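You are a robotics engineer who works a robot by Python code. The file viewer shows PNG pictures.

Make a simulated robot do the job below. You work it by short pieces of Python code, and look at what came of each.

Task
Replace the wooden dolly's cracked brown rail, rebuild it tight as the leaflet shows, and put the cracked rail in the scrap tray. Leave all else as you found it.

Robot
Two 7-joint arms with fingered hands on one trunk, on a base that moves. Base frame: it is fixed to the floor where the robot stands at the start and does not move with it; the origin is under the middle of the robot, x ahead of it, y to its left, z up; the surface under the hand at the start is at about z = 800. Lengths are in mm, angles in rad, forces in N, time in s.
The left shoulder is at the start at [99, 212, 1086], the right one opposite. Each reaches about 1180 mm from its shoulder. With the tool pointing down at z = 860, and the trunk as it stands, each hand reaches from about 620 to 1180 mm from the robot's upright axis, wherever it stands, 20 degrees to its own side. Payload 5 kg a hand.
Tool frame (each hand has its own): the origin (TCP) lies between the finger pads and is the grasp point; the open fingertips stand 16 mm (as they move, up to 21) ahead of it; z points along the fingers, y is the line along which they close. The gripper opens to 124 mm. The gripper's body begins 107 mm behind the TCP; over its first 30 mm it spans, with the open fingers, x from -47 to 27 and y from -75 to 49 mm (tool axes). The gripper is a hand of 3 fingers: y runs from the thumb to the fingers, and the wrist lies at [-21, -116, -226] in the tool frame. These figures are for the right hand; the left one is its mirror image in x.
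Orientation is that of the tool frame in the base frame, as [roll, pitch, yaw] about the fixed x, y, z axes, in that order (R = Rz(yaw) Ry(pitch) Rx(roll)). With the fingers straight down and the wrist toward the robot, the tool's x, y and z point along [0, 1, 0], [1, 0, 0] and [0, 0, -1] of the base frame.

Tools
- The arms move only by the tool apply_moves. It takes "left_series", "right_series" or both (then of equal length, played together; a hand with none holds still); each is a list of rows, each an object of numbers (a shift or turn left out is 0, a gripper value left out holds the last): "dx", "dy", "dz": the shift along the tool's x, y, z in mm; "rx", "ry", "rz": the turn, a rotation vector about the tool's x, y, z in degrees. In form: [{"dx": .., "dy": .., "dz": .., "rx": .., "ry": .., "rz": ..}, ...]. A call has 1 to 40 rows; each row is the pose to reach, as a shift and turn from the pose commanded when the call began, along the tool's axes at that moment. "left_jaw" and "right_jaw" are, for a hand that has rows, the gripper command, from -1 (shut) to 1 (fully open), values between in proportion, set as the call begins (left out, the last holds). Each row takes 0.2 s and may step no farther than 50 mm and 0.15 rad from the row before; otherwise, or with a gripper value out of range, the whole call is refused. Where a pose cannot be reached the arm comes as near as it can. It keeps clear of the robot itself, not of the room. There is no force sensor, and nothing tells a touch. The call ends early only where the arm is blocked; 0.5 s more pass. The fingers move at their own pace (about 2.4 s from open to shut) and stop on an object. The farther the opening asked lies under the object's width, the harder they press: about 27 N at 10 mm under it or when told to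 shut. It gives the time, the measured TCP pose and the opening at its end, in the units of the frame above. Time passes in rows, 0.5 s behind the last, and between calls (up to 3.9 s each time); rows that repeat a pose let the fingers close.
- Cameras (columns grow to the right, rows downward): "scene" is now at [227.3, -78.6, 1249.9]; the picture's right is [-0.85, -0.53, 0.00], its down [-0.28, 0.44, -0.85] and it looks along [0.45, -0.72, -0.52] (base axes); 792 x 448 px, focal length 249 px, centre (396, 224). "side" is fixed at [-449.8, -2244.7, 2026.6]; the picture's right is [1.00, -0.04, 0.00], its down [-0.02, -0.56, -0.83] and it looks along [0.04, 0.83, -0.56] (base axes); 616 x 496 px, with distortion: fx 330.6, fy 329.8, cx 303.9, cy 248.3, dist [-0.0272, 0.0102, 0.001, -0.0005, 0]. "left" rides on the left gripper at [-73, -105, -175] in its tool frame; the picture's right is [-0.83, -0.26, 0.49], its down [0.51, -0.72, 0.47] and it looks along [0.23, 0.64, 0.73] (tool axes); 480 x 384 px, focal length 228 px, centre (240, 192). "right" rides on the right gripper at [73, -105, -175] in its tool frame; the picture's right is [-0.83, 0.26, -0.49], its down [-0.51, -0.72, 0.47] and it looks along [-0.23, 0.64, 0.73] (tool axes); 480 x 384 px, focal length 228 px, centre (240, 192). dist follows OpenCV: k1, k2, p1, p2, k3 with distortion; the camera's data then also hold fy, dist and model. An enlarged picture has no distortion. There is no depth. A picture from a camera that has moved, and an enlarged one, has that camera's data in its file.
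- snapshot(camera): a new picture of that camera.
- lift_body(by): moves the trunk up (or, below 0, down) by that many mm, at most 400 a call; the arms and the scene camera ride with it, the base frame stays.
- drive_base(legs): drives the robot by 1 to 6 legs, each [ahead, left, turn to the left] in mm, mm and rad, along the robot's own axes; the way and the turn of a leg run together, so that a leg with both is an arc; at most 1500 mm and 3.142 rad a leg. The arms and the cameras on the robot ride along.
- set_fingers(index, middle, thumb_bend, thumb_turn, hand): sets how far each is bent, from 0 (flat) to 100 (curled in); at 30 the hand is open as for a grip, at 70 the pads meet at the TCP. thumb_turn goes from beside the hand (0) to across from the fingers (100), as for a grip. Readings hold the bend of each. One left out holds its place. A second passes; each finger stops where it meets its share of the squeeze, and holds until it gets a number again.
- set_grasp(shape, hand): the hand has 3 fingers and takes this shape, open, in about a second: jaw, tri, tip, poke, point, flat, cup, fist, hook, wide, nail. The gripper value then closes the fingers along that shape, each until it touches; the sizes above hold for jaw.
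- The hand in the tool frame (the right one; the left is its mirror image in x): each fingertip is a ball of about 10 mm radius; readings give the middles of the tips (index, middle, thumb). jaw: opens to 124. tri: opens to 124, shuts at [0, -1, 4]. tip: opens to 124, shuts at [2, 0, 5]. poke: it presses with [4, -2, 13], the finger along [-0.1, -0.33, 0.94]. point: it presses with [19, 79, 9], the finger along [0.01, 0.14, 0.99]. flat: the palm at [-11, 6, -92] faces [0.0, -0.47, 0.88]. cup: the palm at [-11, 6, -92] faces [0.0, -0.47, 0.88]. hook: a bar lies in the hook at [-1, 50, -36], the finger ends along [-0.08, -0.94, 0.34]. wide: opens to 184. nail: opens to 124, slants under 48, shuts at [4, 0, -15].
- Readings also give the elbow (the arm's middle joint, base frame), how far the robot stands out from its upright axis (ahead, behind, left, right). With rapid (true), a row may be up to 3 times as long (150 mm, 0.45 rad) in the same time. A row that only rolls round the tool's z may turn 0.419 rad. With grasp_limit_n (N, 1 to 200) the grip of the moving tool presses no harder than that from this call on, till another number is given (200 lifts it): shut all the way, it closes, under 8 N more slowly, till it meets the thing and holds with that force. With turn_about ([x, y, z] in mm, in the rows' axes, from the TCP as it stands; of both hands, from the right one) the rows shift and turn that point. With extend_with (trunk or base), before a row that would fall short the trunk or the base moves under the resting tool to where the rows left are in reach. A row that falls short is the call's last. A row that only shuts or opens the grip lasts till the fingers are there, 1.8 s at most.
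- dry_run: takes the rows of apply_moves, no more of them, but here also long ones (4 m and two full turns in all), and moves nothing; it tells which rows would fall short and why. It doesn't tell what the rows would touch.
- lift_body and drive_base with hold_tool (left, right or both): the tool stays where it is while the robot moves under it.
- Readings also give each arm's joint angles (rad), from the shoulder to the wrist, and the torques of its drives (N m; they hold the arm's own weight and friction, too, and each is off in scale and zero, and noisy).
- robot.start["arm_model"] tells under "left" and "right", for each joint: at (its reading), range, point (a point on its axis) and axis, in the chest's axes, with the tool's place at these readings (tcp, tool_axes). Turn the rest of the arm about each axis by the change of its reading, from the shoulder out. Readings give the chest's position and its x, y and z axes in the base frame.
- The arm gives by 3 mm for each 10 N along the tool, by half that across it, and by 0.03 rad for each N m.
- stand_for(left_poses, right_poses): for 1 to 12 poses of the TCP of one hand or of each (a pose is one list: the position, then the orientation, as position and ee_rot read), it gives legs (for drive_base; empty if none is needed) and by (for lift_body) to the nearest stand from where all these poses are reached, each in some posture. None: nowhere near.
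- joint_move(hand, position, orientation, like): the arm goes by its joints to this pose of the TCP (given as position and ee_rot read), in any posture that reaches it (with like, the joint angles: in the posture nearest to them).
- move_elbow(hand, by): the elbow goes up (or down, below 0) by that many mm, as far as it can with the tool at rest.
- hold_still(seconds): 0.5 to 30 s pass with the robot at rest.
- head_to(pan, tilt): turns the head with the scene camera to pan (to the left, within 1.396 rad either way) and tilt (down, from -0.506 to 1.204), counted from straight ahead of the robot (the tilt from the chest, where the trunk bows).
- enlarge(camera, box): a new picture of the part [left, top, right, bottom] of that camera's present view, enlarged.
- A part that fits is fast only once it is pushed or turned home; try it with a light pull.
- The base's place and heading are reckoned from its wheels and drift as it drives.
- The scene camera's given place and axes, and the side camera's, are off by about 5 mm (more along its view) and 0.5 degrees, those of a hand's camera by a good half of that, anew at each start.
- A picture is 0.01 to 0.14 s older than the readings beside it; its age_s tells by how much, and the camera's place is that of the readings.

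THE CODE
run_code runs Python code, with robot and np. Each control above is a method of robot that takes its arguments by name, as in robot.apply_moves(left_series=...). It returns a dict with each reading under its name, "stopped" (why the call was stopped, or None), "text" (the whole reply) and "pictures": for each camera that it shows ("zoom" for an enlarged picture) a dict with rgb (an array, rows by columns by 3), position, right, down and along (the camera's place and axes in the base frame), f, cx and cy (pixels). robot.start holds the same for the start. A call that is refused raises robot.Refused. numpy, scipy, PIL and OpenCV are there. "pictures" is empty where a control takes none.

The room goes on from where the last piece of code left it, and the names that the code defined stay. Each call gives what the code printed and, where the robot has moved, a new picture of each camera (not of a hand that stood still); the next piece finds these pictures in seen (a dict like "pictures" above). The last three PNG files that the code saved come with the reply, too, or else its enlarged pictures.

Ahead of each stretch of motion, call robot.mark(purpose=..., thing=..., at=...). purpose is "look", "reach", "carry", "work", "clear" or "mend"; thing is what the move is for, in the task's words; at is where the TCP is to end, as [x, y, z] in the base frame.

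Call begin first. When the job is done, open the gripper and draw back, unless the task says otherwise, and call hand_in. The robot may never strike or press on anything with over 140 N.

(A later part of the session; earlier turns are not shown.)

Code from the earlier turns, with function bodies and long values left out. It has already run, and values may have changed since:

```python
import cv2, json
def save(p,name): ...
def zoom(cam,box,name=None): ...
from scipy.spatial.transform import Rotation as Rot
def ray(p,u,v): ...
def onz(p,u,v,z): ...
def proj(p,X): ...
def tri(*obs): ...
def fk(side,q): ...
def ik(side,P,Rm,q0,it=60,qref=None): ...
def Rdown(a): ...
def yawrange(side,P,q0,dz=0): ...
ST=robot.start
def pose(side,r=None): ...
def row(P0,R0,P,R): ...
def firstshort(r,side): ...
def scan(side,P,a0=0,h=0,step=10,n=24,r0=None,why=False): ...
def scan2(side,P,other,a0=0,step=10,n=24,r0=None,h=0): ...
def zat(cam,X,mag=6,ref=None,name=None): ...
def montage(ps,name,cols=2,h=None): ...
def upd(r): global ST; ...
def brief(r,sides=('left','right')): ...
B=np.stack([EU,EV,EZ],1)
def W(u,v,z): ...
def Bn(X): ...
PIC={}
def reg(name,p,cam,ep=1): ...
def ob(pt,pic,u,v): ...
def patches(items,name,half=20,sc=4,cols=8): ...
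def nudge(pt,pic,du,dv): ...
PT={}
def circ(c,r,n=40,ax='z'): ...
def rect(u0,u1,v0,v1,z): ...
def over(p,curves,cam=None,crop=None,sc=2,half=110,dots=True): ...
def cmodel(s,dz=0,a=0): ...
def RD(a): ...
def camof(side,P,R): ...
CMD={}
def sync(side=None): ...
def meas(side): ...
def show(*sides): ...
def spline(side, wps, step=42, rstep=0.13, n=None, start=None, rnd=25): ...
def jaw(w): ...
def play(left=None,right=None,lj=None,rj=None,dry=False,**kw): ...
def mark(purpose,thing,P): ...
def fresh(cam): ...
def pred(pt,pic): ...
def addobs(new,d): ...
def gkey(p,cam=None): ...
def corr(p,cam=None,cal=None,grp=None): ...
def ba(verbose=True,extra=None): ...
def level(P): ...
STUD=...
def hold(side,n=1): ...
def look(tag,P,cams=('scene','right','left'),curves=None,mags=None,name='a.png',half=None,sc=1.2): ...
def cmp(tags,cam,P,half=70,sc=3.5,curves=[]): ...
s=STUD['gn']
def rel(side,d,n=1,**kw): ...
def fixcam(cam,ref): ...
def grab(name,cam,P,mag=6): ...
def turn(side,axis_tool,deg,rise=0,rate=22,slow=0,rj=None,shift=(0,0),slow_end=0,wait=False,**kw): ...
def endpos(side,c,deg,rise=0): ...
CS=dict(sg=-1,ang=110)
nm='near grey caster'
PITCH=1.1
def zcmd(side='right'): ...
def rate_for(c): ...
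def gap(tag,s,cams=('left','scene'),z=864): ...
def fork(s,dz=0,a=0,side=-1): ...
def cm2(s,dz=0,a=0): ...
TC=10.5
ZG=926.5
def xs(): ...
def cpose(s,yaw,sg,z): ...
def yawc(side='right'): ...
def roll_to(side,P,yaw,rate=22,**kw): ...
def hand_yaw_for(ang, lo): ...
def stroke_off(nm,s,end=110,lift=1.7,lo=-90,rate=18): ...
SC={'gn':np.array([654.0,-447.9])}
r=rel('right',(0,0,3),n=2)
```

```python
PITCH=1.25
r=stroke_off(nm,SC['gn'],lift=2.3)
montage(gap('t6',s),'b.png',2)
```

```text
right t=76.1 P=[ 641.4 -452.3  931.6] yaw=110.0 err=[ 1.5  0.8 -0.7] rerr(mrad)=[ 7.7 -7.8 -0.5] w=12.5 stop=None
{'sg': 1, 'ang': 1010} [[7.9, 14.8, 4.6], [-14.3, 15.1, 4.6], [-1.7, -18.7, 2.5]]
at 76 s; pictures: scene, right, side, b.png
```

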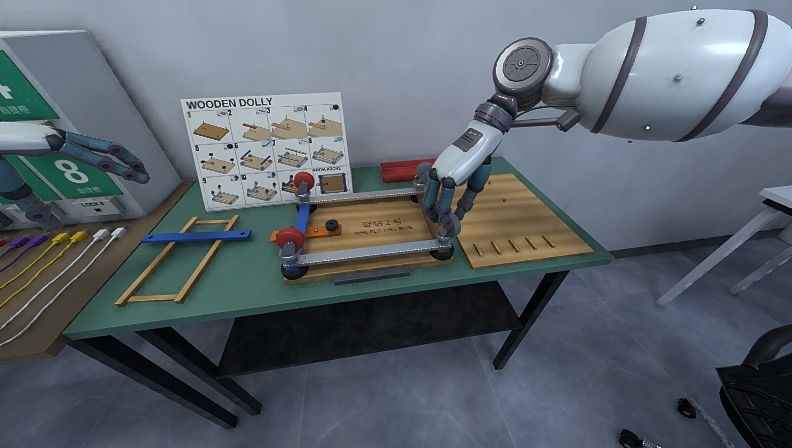

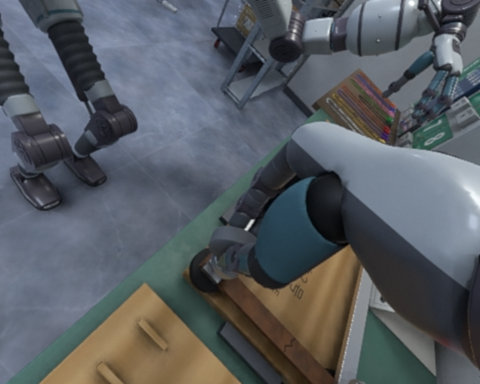

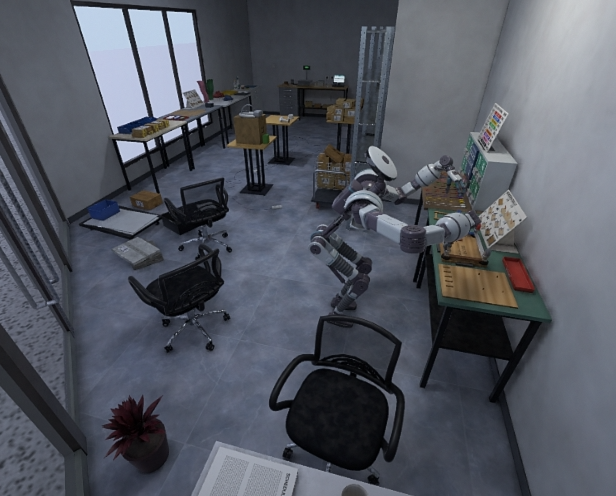

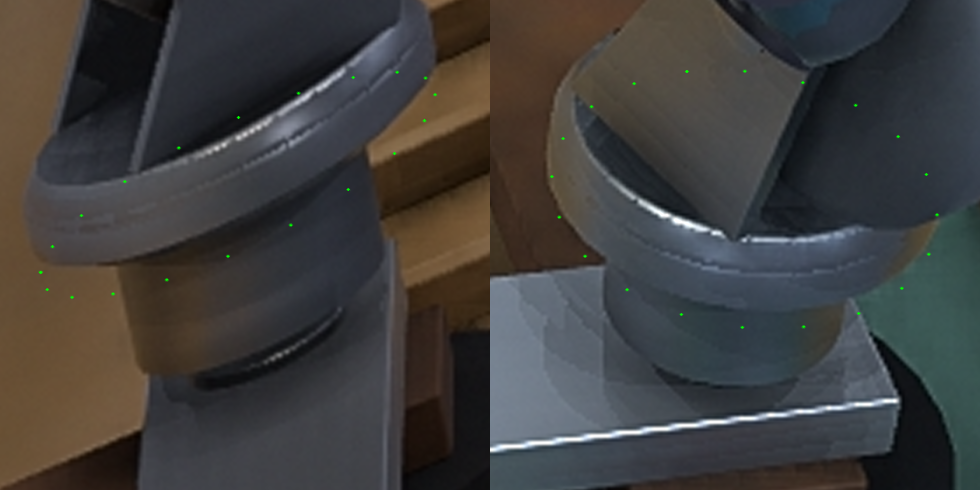

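```python
from scipy.ndimage import map_coordinates,gaussian_filter1d
def prof(pic,XY,zs):
    q=corr(PIC[pic]);g=np.asarray(q['rgb'],float).mean(2)
    P=np.array([[[x,y,z] for x,y in XY] for z in zs]).reshape(-1,3)
    uv=proj(q,P@B.T);v=map_coordinates(g,[uv[:,1],uv[:,0]],order=1,mode='nearest').reshape(len(zs),-1)
    return gaussian_filter1d(np.log(v+15).mean(1),2.5,order=1)
def shift1(pa,pb,XY,z0,z1,rng):
    a=prof(pa,XY,np.arange(z0,z1,0.1));b=prof(pb,XY,np.arange(z0+rng[0],z1+rng[1],0.1));n=len(a)
    c=[np.corrcoef(a,b[i:i+n])[0,1] for i in range(len(b)-n)];i=int(np.argmax(c));return rng[0]+0.1*i,c[i]
def height(ref,pic,s):
    c=Bn(PIC[pic]['position']);t0=np.arctan2(c[1]-s[1],c[0]-s[0]);th=t0+np.radians(np.linspace(-35,35,40))
    d,cc=shift1(ref,pic,np.c_[s[0]+19.3*np.cos(th),s[1]+19.3*np.sin(th)],867,879,(-2,14))
    return round(d,1),round(cc,2)
def barz(ref,pic,s):
    sg=1 if s[1]<-300 else -1
    d,cc=shift1(ref,pic,np.c_[np.full(40,s[0]-12.),s[1]+sg*np.linspace(15,45,40)],840,854,(-3,3));return round(d,1),round(cc,2)
for t in('t1','b1','t2','t3','t4','t5','p5','t6'):
    print(t,height('g1_scene',t+'_scene',s),barz('g1_scene',t+'_scene',s),height('g1_left',t+'_left',s))
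```

```text
t1 (0.2, np.float64(0.77)) (0.1, np.float64(0.99)) (0.4, np.float64(0.85))
b1 (0.1, np.float64(0.85)) (0.1, np.float64(1.0)) (1.1, np.float64(0.72))
t2 (0.8, np.float64(0.85)) (0.1, np.float64(1.0)) (1.7, np.float64(0.82))
t3 (1.4, np.float64(0.83)) (0.1, np.float64(1.0)) (2.0, np.float64(0.83))
t4 (2.0, np.float64(0.8)) (0.0, np.float64(1.0)) (3.1, np.float64(0.82))
t5 (2.7, np.float64(0.75)) (0.1, np.float64(1.0)) (3.9, np.float64(0.83))
p5 (2.5, np.float64(0.76)) (-0.1, np.float64(1.0)) (3.7, np.float64(0.84))
t6 (3.1, np.float64(0.85)) (-0.1, np.float64(1.0)) (4.3, np.float64(0.82))
at 76 s; pictures: none, as the robot has not moved
```

```python
HG=3.1
def off_loop(nm,k,ref,nmax=4,**kw):
    global HG
    for i in range(nmax):
        r=stroke_off(nm,SC[k],lift=2.3,**kw)
        if r['stopped']: break
        grab('cur_scene','scene',[*STUD[k],880],6);h,c=height(ref,'cur_scene',STUD[k]);b=barz(ref,'cur_scene',STUD[k])
        print('  height',h,c,'bar',b);d=h-HG;HG=h
        if d>1.3 or d<0.15 or c<0.55: break
off_loop(nm,'gn','g1_scene')
montage(gap('t7',s),'b.png',2)
```

```text
right t=86.1 P=[ 660.7 -443.8  932. ] yaw=110.0 err=[ 1.1  2.  -0.9] rerr(mrad)=[ 6.5 -7.2  0.5] w=10.8 stop=None
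{'sg': -1, 'ang': 1190} [[8.7, 15.3, 5.5], [-15.8, 15.6, 4.9], [0.0, -18.9, 3.1]]
  height 3.8 0.77 bar (-0.1, np.float64(1.0))
right t=98.1 P=[ 640.1 -451.2  932.9] yaw=110.3 err=[ 0.1  1.8 -0.7] rerr(mrad)=[ 3.1 -1.   4.5] w=13.7 stop=None
{'sg': 1, 'ang': 1370} [[7.8, 15.3, 4.8], [-15.9, 15.7, 5.0], [-0.4, -18.3, 3.1]]
  height 4.5 0.83 bar (-0.1, np.float64(0.99))
right t=108.2 P=[ 660.4 -445.6  935.5] yaw=110.5 err=[0.7 0.3 1.3] rerr(mrad)=[ 5.  -8.8  9.5] w=15.5 stop=None
{'sg': -1, 'ang': 1550} [[9.1, 16.4, 5.0], [-15.8, 15.9, 4.2], [-0.2, -17.9, 2.9]]
  height 7.7 0.69 bar (-0.1, np.float64(0.99))
at 108 s; pictures: scene, right, side, b.png
```

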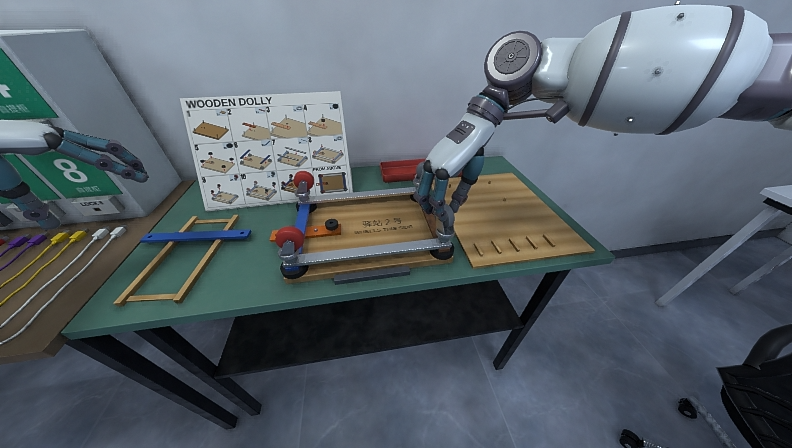

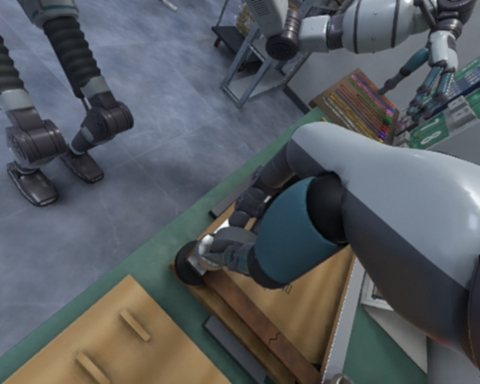

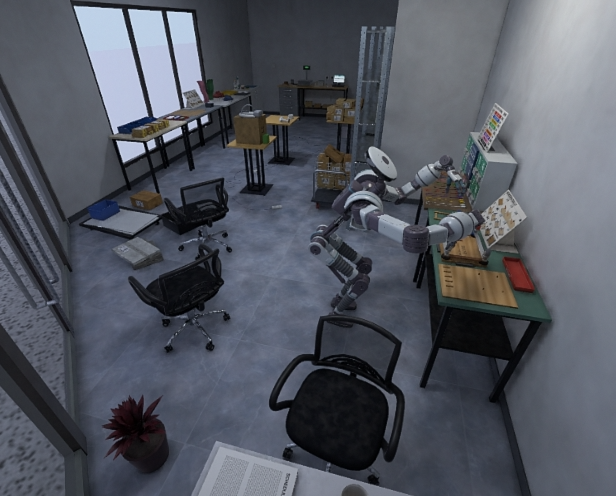

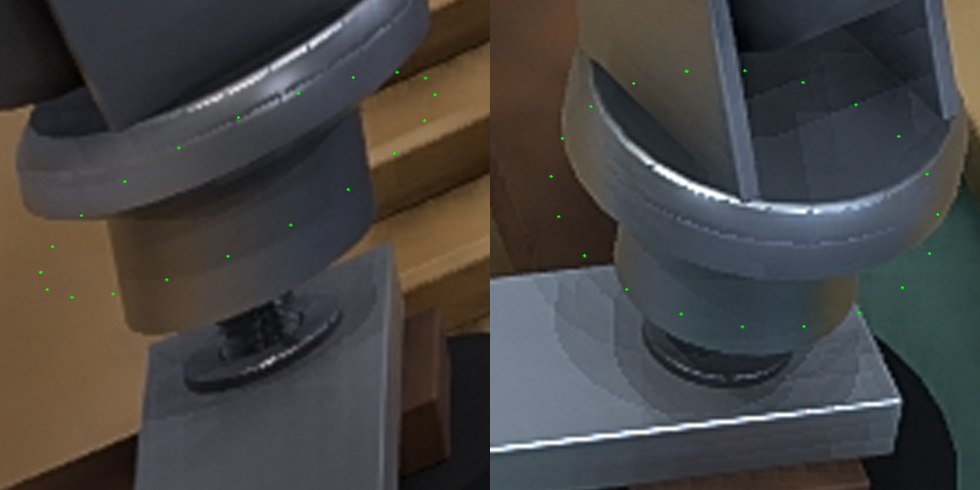

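```python
PEG={k:PT[k][:2].copy() for k in('peg1','peg2','peg3','peg4')}
P0=Bn(CMD['right'][0]);R0=CMD['right'][1]
pg=PEG['peg4'];ph=cpose(pg,0,-1,901)
ser=[(W(*(P0+[0,0,d])),R0) for d in(3,8,16,26)]
ser+=spline('right',[(((P0[0]+ph[0][0])/2,(P0[1]+ph[0][1])/2-15,968),RD(55)),(ph[0]+[-8,7,35],RD(3)),ph],start=ser[-1])
play(right=ser,dry=True)
mark('carry',nm,ph[0])
r=play(right=ser);show('right');print(r['right_fingertips'])
def rview(pic,P,hw=26,z0=-14,z1=40,sc=9,lines=()):
    q=corr(PIC[pic]);c=Bn(q['position']);d=np.array(P[:2])-c[:2];d/=np.linalg.norm(d);e=np.array([d[1],-d[0]])
    a=np.arange(-hw,hw,1/sc);z=np.arange(P[2]+z1,P[2]+z0,-1/sc);A,Z=np.meshgrid(a,z)
    X=np.stack([P[0]+A*e[0],P[1]+A*e[1],Z],-1);uv=proj(q,X.reshape(-1,3)@B.T).reshape(*A.shape,2).astype(np.float32)
    im=cv2.remap(np.asarray(q['rgb']).astype(np.uint8),uv[...,0],uv[...,1],cv2.INTER_CUBIC)
    return im,a,z,e
def axisfit(pic,P,r,za,zb,rng=6,dr=0.8):
    # sideways place of an upright cylinder, from its two outlines
    im,a,z,e=rview(pic,P,hw=r+rng+3,z0=za-P[2],z1=zb-P[2],sc=10)
    g=np.log(im.astype(float)+12).mean(0);g=np.linalg.norm(gaussian_filter1d(g,2.5,axis=0,order=1),axis=1)
    best=max(((np.sqrt(np.interp(c-rr,a,g)*np.interp(c+rr,a,g)),c,rr) for c in np.arange(-rng,rng,0.05) for rr in np.arange(r-dr,r+dr,0.1)))
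    return best[1],best[2],e
def rshow(pic,P,marks=(),hw=26,z0=-14,z1=40,sc=9,gain=1.3):
    im,a,z,e=rview(pic,P,hw,z0,z1,sc);im=np.clip(im*gain,0,255).astype(np.uint8);X=lambda v:int(round((v+hw)*sc));Y=lambda v:int(round((P[2]+z1-v)*sc))
    for v in range(-hw+1,hw): cv2.line(im,(X(v),0),(X(v),12 if v%5==0 else 5),(255,255,0),1)
    for v in range(int(P[2]+z0)+1,int(P[2]+z1)):
        cv2.line(im,(0,Y(v)),(12 if v%5==0 else 5,Y(v)),(255,255,0),1)
        if v%10==0: cv2.putText(im,str(v),(14,Y(v)+4),0,0.4,(255,255,0),1)
    for y in range(0,im.shape[0],8): im[y:y+2,X(0)]=(255,0,255)
    for c,r,za,zb in marks:
        for x in(c-r,c+r):
            for y in range(Y(zb),Y(za),5): im[max(y,0):max(y,0)+2,np.clip(X(x),0,im.shape[1]-1)]=(0,255,0)
    cv2.putText(im,f"{pic} e=({e[0]:.2f},{e[1]:.2f})",(5,im.shape[0]-6),0,0.45,(255,255,0),1);return im
def align(tag,Ppeg,zstem,cams=('scene','left','side'),rpeg=3.6,zpeg=(-7,-3),name='a.png'):
    T=[];A=[];b=[];P=np.array(Ppeg,float)
    for c in cams:
        n=tag+'_'+c;grab(n,c,P+[0,0,12],6)
        c1,r1,e=axisfit(n,P,rpeg,P[2]+zpeg[0],P[2]+zpeg[1],rng=3.5);c2,r2,_=axisfit(n,P,12,zstem+1,zstem+7)
        print(c,'peg %.2f (r %.1f) stem %.2f (r %.1f) diff %.2f'%(c1,r1,c2,r2,c2-c1),e.round(2).tolist())
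        T.append(rshow(n,P,[(c1,r1,P[2]+zpeg[0],P[2]+zpeg[1]),(c2,r2,zstem+1,zstem+7)]))
        w={'side':0.5}.get(c,1);A.append(e*w);b.append((c2-c1)*w)
    d=np.linalg.lstsq(np.array(A),np.array(b),rcond=None)[0];print('stem minus peg (u,v):',np.round(d,2).tolist())
    montage(T,name,len(T));return d
d=align('h1',[*pg,819],826)
```

```text
21 rows: every row is in reach
right fingertips at the last pose, as now bent (base frame): [[711.0, -936.0, 897.0], [704.0, -960.0, 897.0], [676.0, -935.0, 898.0]]
right t=112.9 P=[ 932.7 -704.1  902.9] yaw=0.3 err=[ 0.7 -1.5  1.9] rerr(mrad)=[-1.  -2.6  5.2] w=14.8 stop=None
[[8.1, 15.9, 4.7], [-14.5, 16.6, 5.6], [-0.2, -17.9, 2.9]]
scene peg 0.40 (r 3.3) stem 0.30 (r 12.3) diff -0.10 [-0.53, -0.85]
left peg -0.70 (r 3.2) stem 2.00 (r 12.4) diff 2.70 [-0.94, -0.34]
side peg -0.00 (r 3.2) stem -4.00 (r 12.3) diff -4.00 [0.91, -0.42]
stem minus peg (u,v): [-3.59, 2.31]
at 113 s; pictures: scene, right, side, a.png
```

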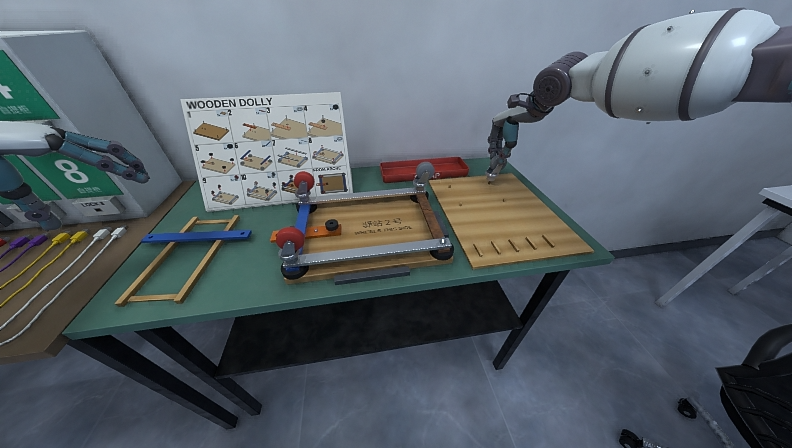

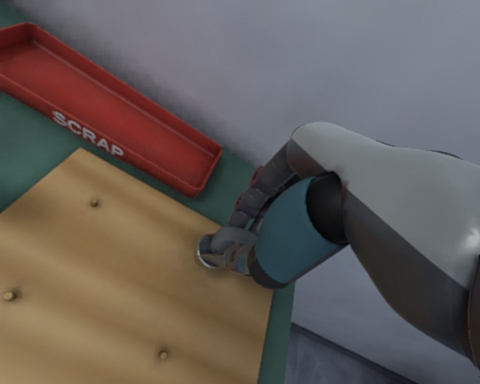

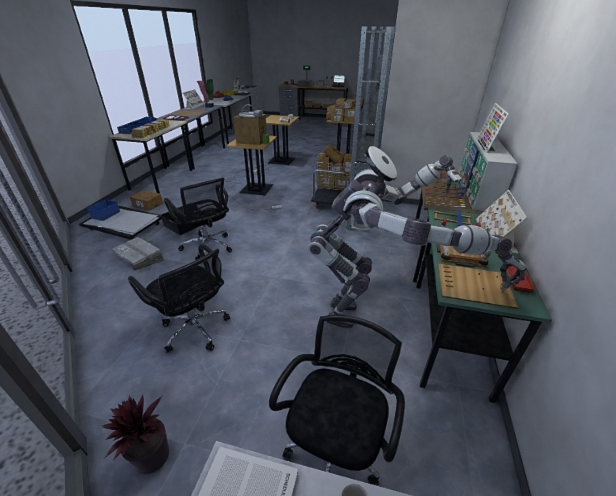

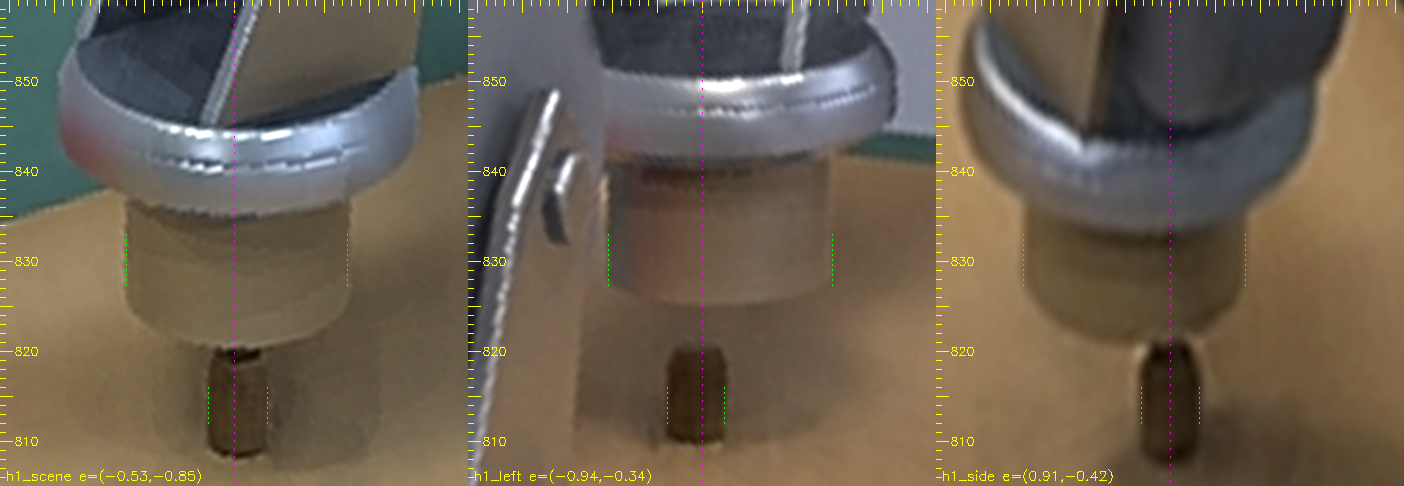

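```python
mark('carry',nm,Bn(CMD['right'][0])+[3.6,-2.3,-6])
r=rel('right',(3.6,-2.3,-6),n=2);show('right')
d=align('h2',[*pg,819],823)
```

```text
right t=113.5 P=[ 936.7 -705.   895. ] yaw=0.4 err=[ 1.2 -0.1  0. ] rerr(mrad)=[ 0.  -0.6  7.2] w=14.8 stop=None
scene peg 0.50 (r 3.2) stem -0.40 (r 12.4) diff -0.90 [-0.53, -0.85]
left peg -0.50 (r 3.1) stem -1.20 (r 11.4) diff -0.70 [-0.94, -0.34]
side peg -0.30 (r 2.9) stem 0.90 (r 12.4) diff 1.20 [0.91, -0.42]
stem minus peg (u,v): [0.86, 0.33]
at 114 s; pictures: scene, right, side, a.png
```

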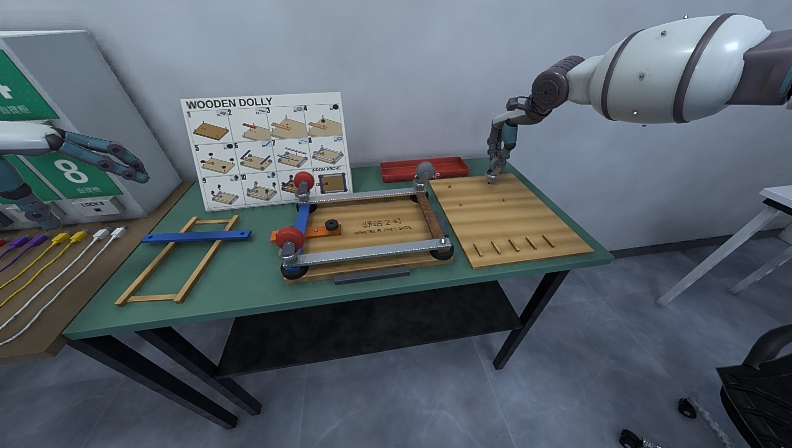

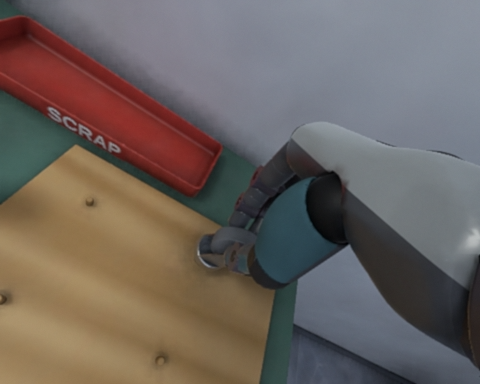

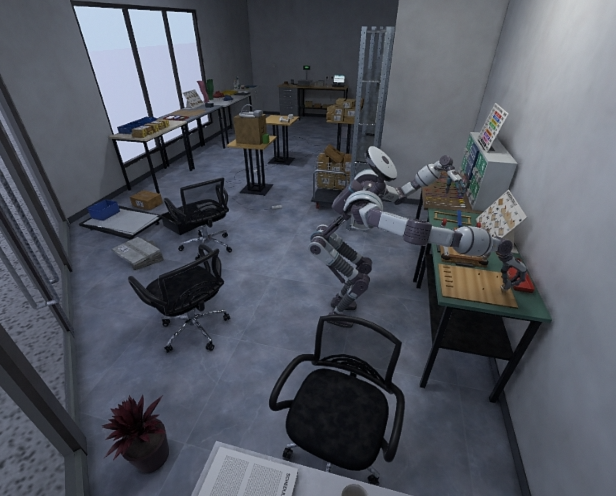

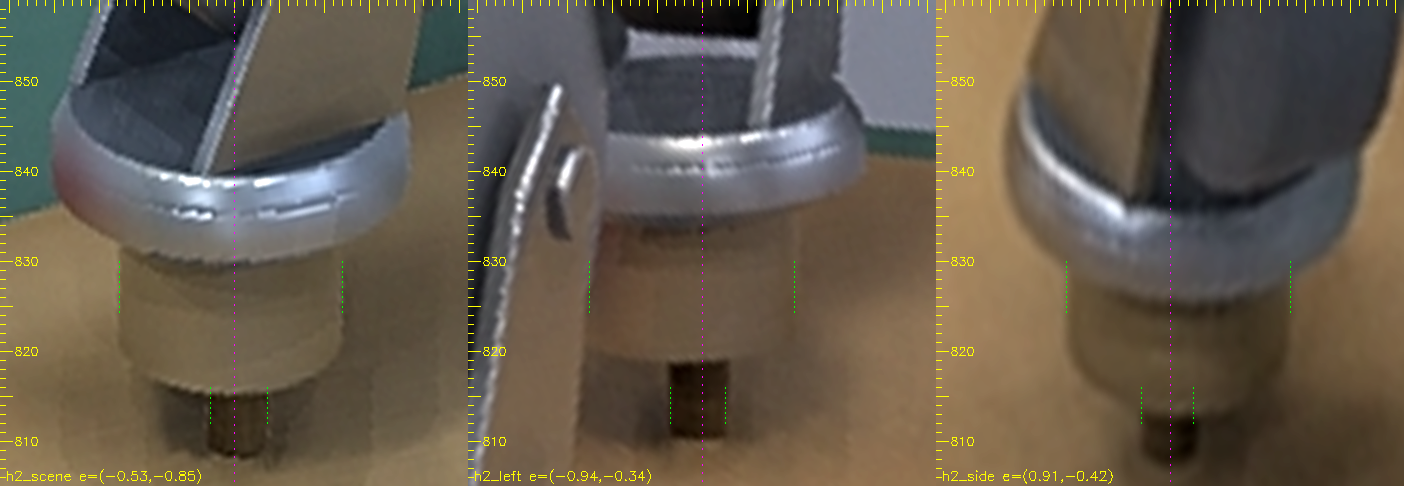

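```python
def relpath(side,ds,**kw):
    P0,R0=CMD[side];return play(**{side:[(P0+W(*d),R0) for d in ds]},**kw)
mark('carry',nm,Bn(CMD['right'][0])+[-1.1,-0.1,-13.5])
r=relpath('right',[(-1.1,-0.1,-2),(-1.1,-0.1,-6),(-1.1,-0.1,-10.5),(-1.1,-0.1,-13.5)]);show('right')
T=[]
for c in('scene','left','side'):
    grab('h3_'+c,c,[*pg,830]);T.append(rshow('h3_'+c,[*pg,819],z0=-22,z1=32))
montage(T,'a.png',3)
```

```text
right t=114.8 P=[ 935.2 -704.8  884.3] yaw=0.4 err=[0.8 0.2 2.8] rerr(mrad)=[ 0.  -2.6  7.2] w=14.9 stop=None
at 115 s; pictures: scene, right, side, a.png
```

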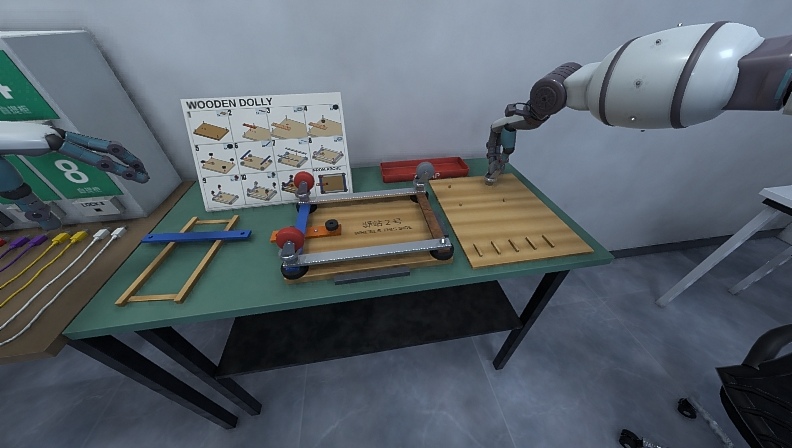

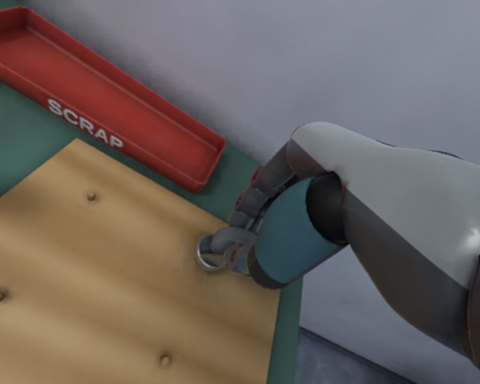

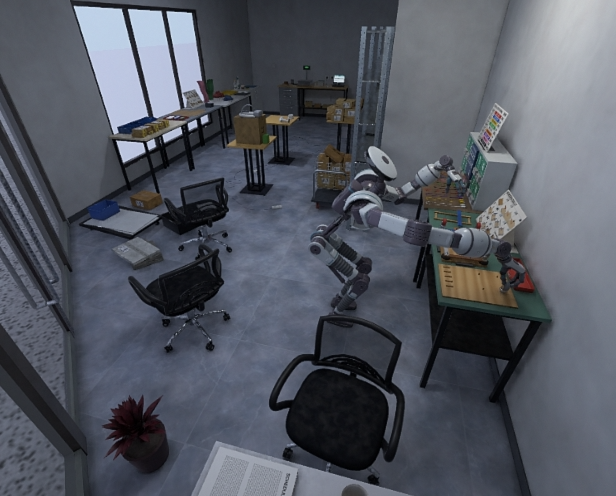

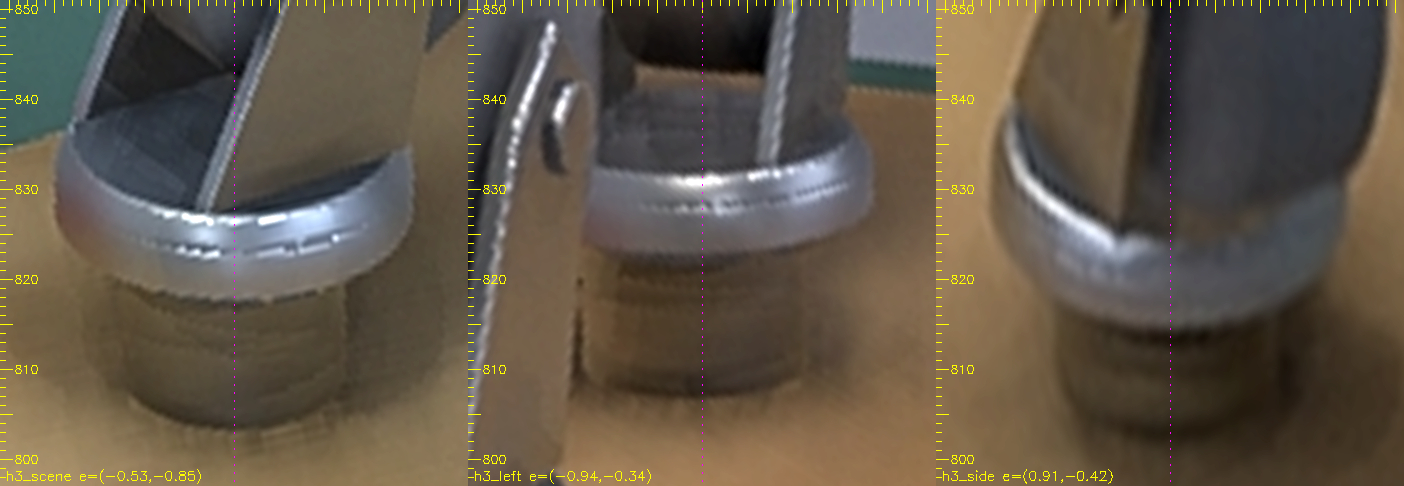

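```python
for k in('gf','rn','rf'):
    for c in('scene','left'): grab('ref_'+k+'_'+c,c,[*STUD[k],880],6)
PIC['ref_gn_scene']=PIC['g1_scene'];PIC['ref_gn_left']=PIC['g1_left']
grab('w_gn_scene','scene',[*STUD['gn'],855],6);grab('w_gn_left','left',[*STUD['gn'],855],6)
PARK={'gn':dict(peg='peg4',cmd=Bn(CMD['right'][0]),meas=meas('right')[0])}
SC.update({k:STUD[k]+[0.0,0.2] for k in('gf','rn','rf')})
P0=Bn(CMD['right'][0]);k='gf';nm='far grey caster'
p=cpose(SC[k],0,-1,ZG)
mark('clear','near grey caster',P0+[0,0,45])
ser=hold('right')+spline('right',[(P0+[0,0,45],RD(0))],n=2)
r=play(right=ser,rj=jaw(62))
mark('reach',nm,p[0])
r=play(right=spline('right',[(p[0]+[10,-70,45],RD(0)),(p[0]+[0,-8,40],RD(0)),p]));show('right')
look('a_gf',[*STUD[k],895],curves=cm2(STUD[k],0,0))
grab('pk4','scene',[*pg,845]);grab('pk4l','left',[*pg,845])
montage([rshow('pk4',[*pg,819],z0=-22,z1=80,hw=45,sc=5),rshow('pk4l',[*pg,819],z0=-22,z1=80,hw=45,sc=5),rshow('w_gn_scene',[*STUD['gn'],852],z0=-18,z1=24,hw=20,sc=12),rshow('w_gn_left',[*STUD['gn'],852],z0=-18,z1=24,hw=20,sc=12)],'b.png',4)
```

```text
right t=120.5 P=[ 874.4 -454.8  928.2] yaw=0.4 err=[ 0.6 -0.7  1.7] rerr(mrad)=[-3.  -2.6  6.2] w=59.8 stop=None
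at 120 s; pictures: scene, right, side, a.png, b.png
```

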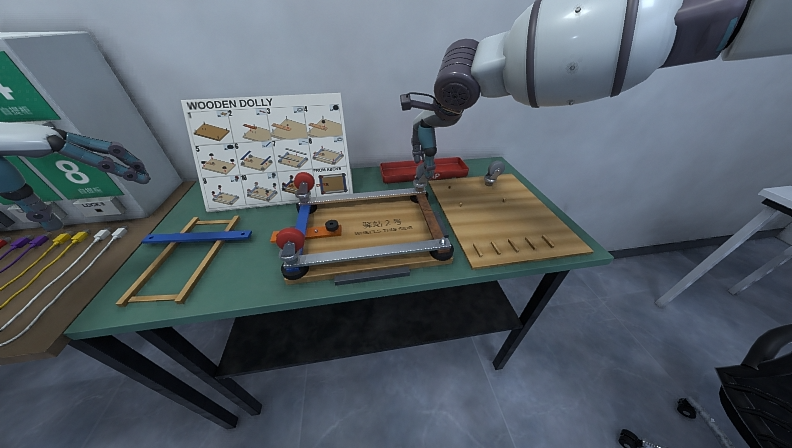

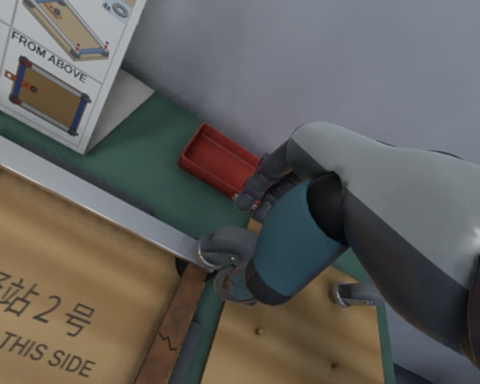

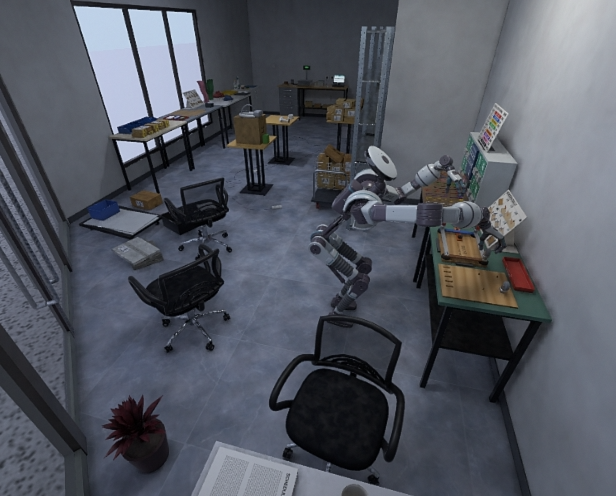

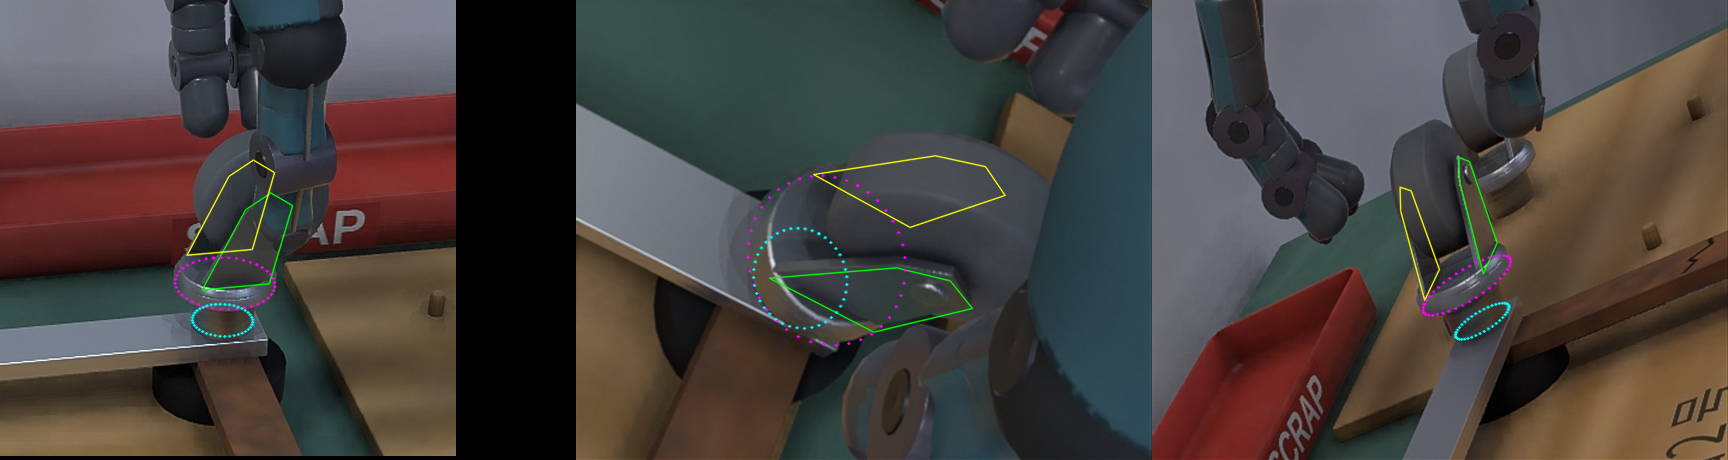

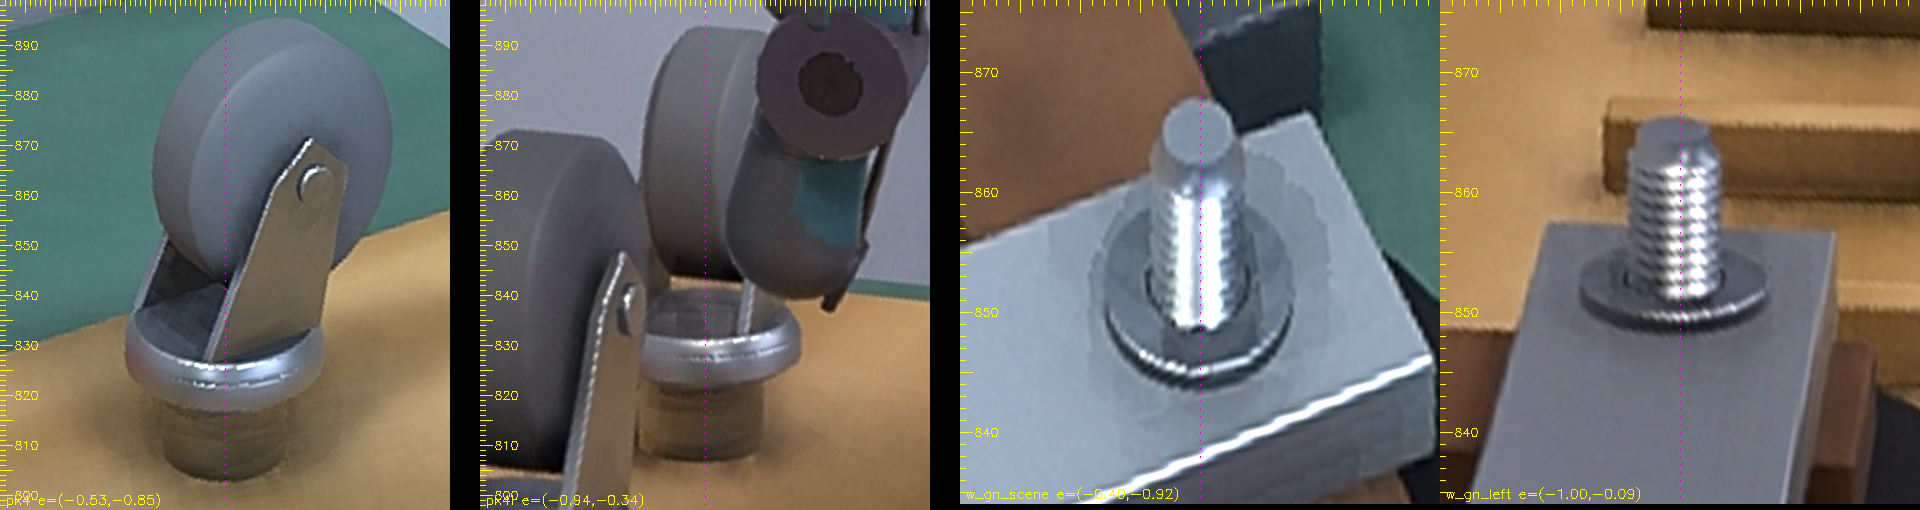

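```python
CS=dict(sg=-1,ang=0);s=STUD[k]
mark('work',nm,endpos('right',xs(),100,0.6))
r=turn('right',xs(),100,rise=0.6,rj=-1,wait=True,rate=17,slow=2);CS['ang']+=100;show('right');print(r['right_fingertips'])
look('f1',[*s,895],curves=cm2(s,0.3,100))
print(height('ref_gf_scene','f1_scene',s),barz('ref_gf_scene','f1_scene',s))
```

```text
right t=124.6 P=[ 882.5 -448.1  928. ] yaw=100.1 err=[ 2.8 -1.   0.9] rerr(mrad)=[ 7.5 -4.8  0.9] w=13.9 stop=None
[[8.6, 17.4, 5.1], [-16.2, 17.4, 4.9], [0.2, -17.2, 3.4]]
(0.3, np.float64(0.98)) (0.1, np.float64(1.0))
at 125 s; pictures: scene, right, side, a.png
```

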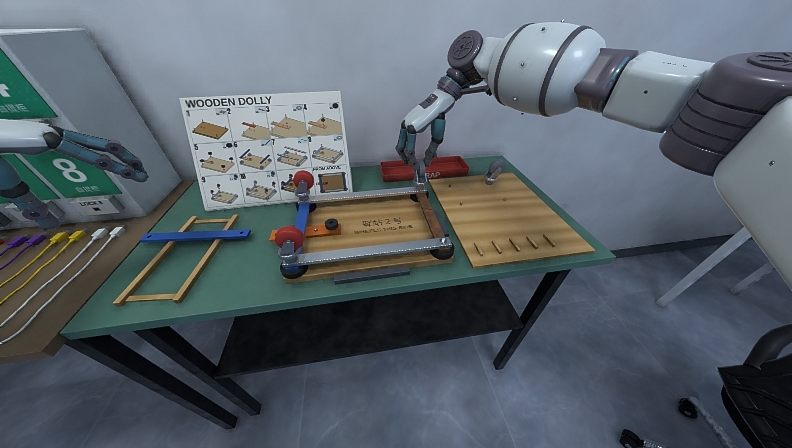

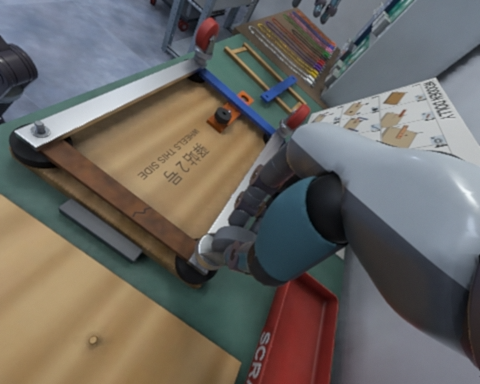

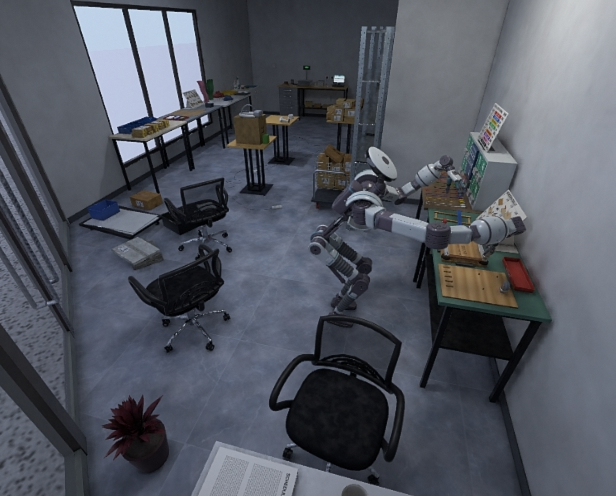

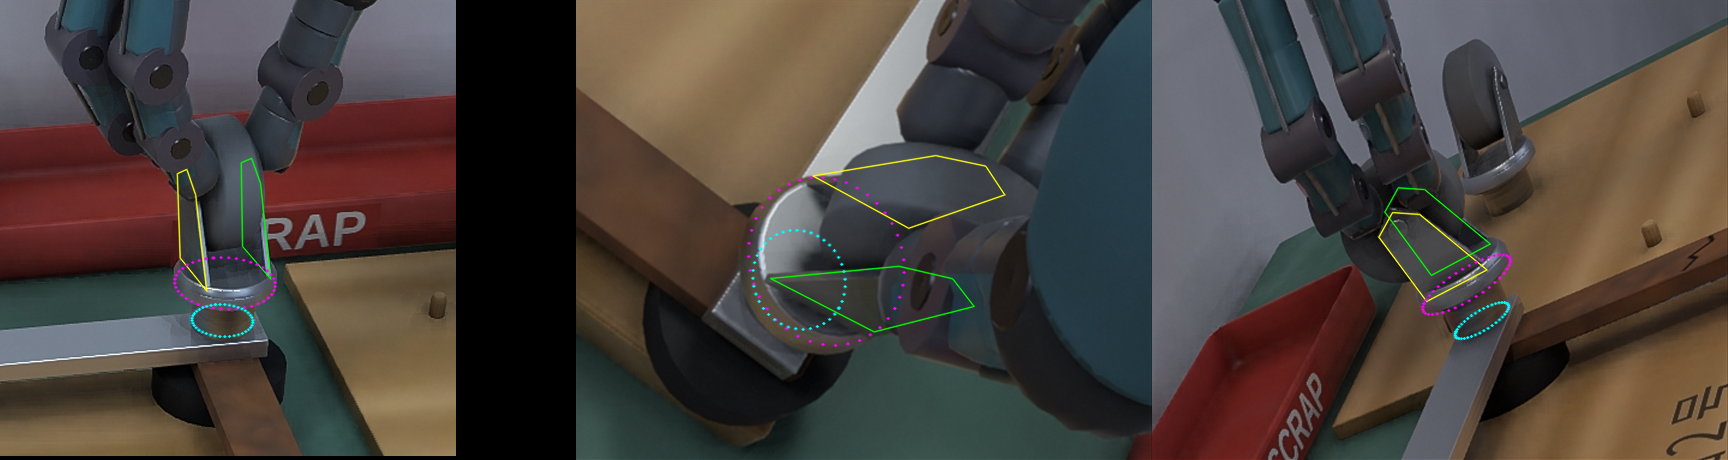

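```python
def stroke_off(nm,s,end=100,lift=0.3,lo=-90,rate=18):
    yaw,sg=hand_yaw_for(CS['ang'],lo);p=cpose(s,yaw,sg,ZG-0.5+PITCH*CS['ang']/360)[0]
    mark('reach',nm,p);roll_to('right',p,yaw,rj=jaw(70),wait=True);CS['sg']=sg
    e0=meas('right')[0]-Bn(CMD['right'][0])
    deg=end-yaw;rise=PITCH*deg/360+lift
    mark('work',nm,endpos('right',xs(),deg,rise))
    r=turn('right',xs(),deg,rise=rise,rj=-1,wait=True,rate=max(8.4,min(rate,rate_for(xs()))));CS['ang']+=deg
    f=r['right_fingertips'];print(f"t={r['time']} ang={CS['ang']} sg={sg} e_open={e0} e_end={meas('right')[0]-Bn(CMD['right'][0])} tips y={f[0][1]},{f[1][1]},{f[2][1]}");return r
def gauge(k):
    grab('cur_scene','scene',[*STUD[k],880],6);h,c=height('ref_'+k+'_scene','cur_scene',STUD[k]);b=barz('ref_'+k+'_scene','cur_scene',STUD[k])
    return h-b[0],c
def off_loop(nm,k,n,**kw):
    for i in range(n):
        r=stroke_off(nm,SC[k],**kw)
        if r['stopped']: return False
        h,c=gauge(k);ex=PITCH*CS['ang']/360;print('   height %.1f (expected %.1f) match %.2f'%(h,ex,c))
        if abs(h-ex)>0.9 or r['right_gripper_width']>19 or r['right_gripper_width']<8: print('CHECK');return False
    return True
SC['gf']=np.array([874.5,-448.7])
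ok=off_loop(nm,k,7)
look('f2',[*s,895],curves=cm2(s,PITCH*CS['ang']/360,CS['ang']))
```

```text
t=136.4 ang=280 sg=1 e_open=[ 0.2 -0.2  1.9] e_end=[ 3.9 -5.6 -0.5] tips y=19.1,17.1,-17.0
   height 0.9 (expected 1.0) match 0.80
t=146.2 ang=460 sg=-1 e_open=[  5.3 -11.   -0.3] e_end=[3.4 2.2 0.9] tips y=13.4,11.8,-19.8
   height 1.5 (expected 1.6) match 0.70
CHECK
at 146 s; pictures: scene, right, left, side, a.png
```

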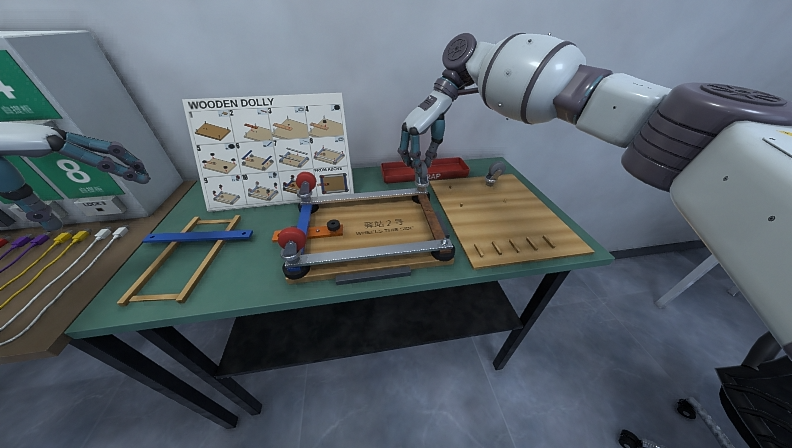

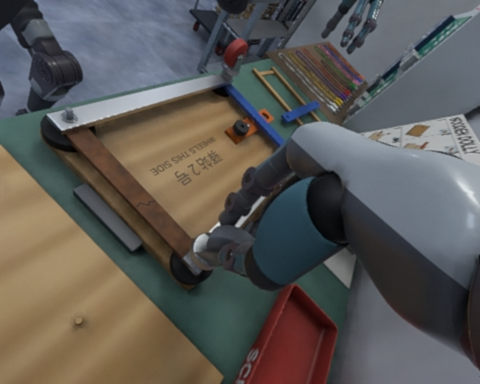

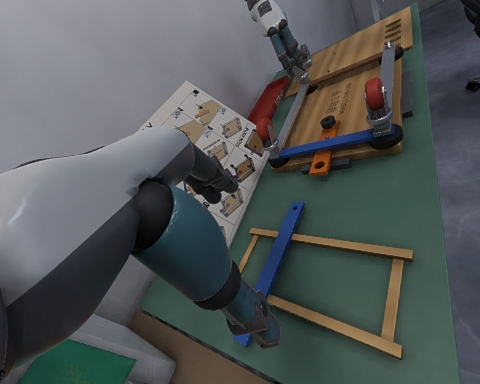

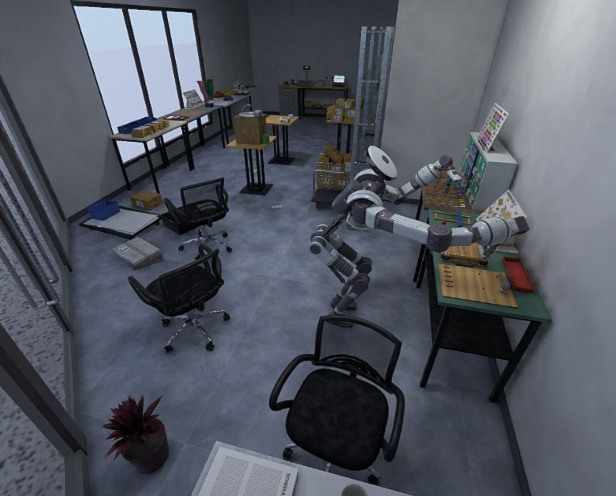

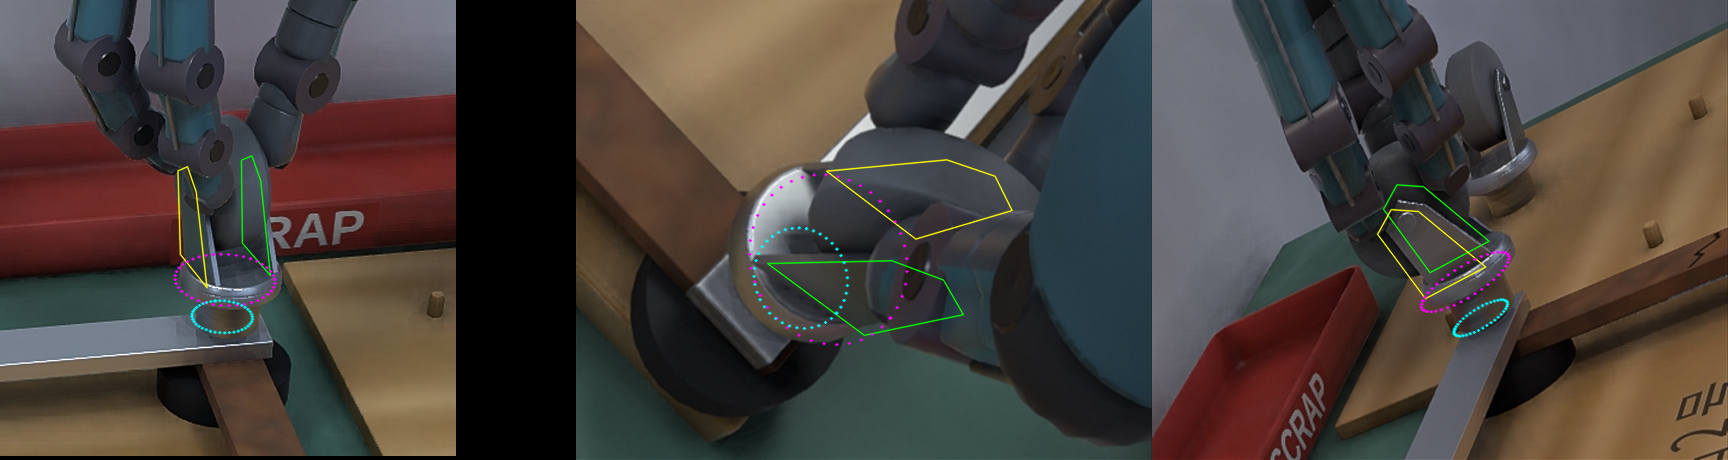

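```python
show();print(ST['text'])
```

```text
left t=146.2 P=[732.7 187.1 985.2] yaw=-55.1 err=[-2.3  2.1  0.2] rerr(mrad)=[ 3.3 -2.6 -0.9] w=123.8 stop=None
right t=146.2 P=[ 883.8 -445.5  928.8] yaw=109.8 err=[3.4 2.2 0.9] rerr(mrad)=[ 18.  -10.8 171.2] w=6.7 stop=None
time: 146.2
left_position: [755.6, -30.2, 985.2]
left_ee_rot: [2.881, -0.004, 0.32]
left_gripper_width: 123.8
left_shape: jaw
left_bend: [30.0, 30.0, 30.0, 97.0]
left_fingertips: [[-9.0, 70.5, 3.5], [15.3, 71.2, 5.5], [-0.2, -72.0, 2.9]]
left_joint angles: [1.293, 0.852, 0.141, 1.672, 1.562, -1.733, -0.604]
left_joint torques: [30.23, 22.19, 10.47, 10.64, 0.45, 1.82, -0.23]
left_elbow: [411.0, 194.1, 862.1]
right_position: [719.5, -679.6, 928.8]
right_ee_rot: [3.127, 0.015, -3.086]
right_gripper_width: 6.7
right_shape: jaw
right_bend: [63.0, 67.0, 63.0, 100.0]
right_fingertips: [[20.1, 13.4, 6.9], [-15.0, 11.8, 7.4], [3.8, -19.8, 2.9]]
right_joint angles: [-0.888, 2.562, 1.625, 1.049, 2.224, -1.56, -1.428]
right_joint torques: [52.53, -20.51, 14.12, -10.71, -3.46, -0.91, -0.62]
right_elbow: [301.1, -840.7, 1110.7]
right hand out of reach, approached as far as the arm can: row 12 (row 12: joint 2 at its end (1 is at the shoulder); short by 2.0 mm and 0.087 rad)
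right joints allow a turn about the tool's z of: [2.793, 0.0]
trunk travel left (down, up): [-275.0, 288.0]
robot x, y, heading: [-60.5, -262.6, -0.304]
stands out: [984.0, 297.0, 712.0, 521.0]
chest position: [18.6, -284.7, 1099.1]
chest axes: [[0.7719, -0.2385, -0.5894], [0.2936, 0.9559, -0.0023], [0.564, -0.1712, 0.8079]]
head pan, tilt: [-0.15, 0.698]
at 146 s; pictures: none, as the robot has not moved
```

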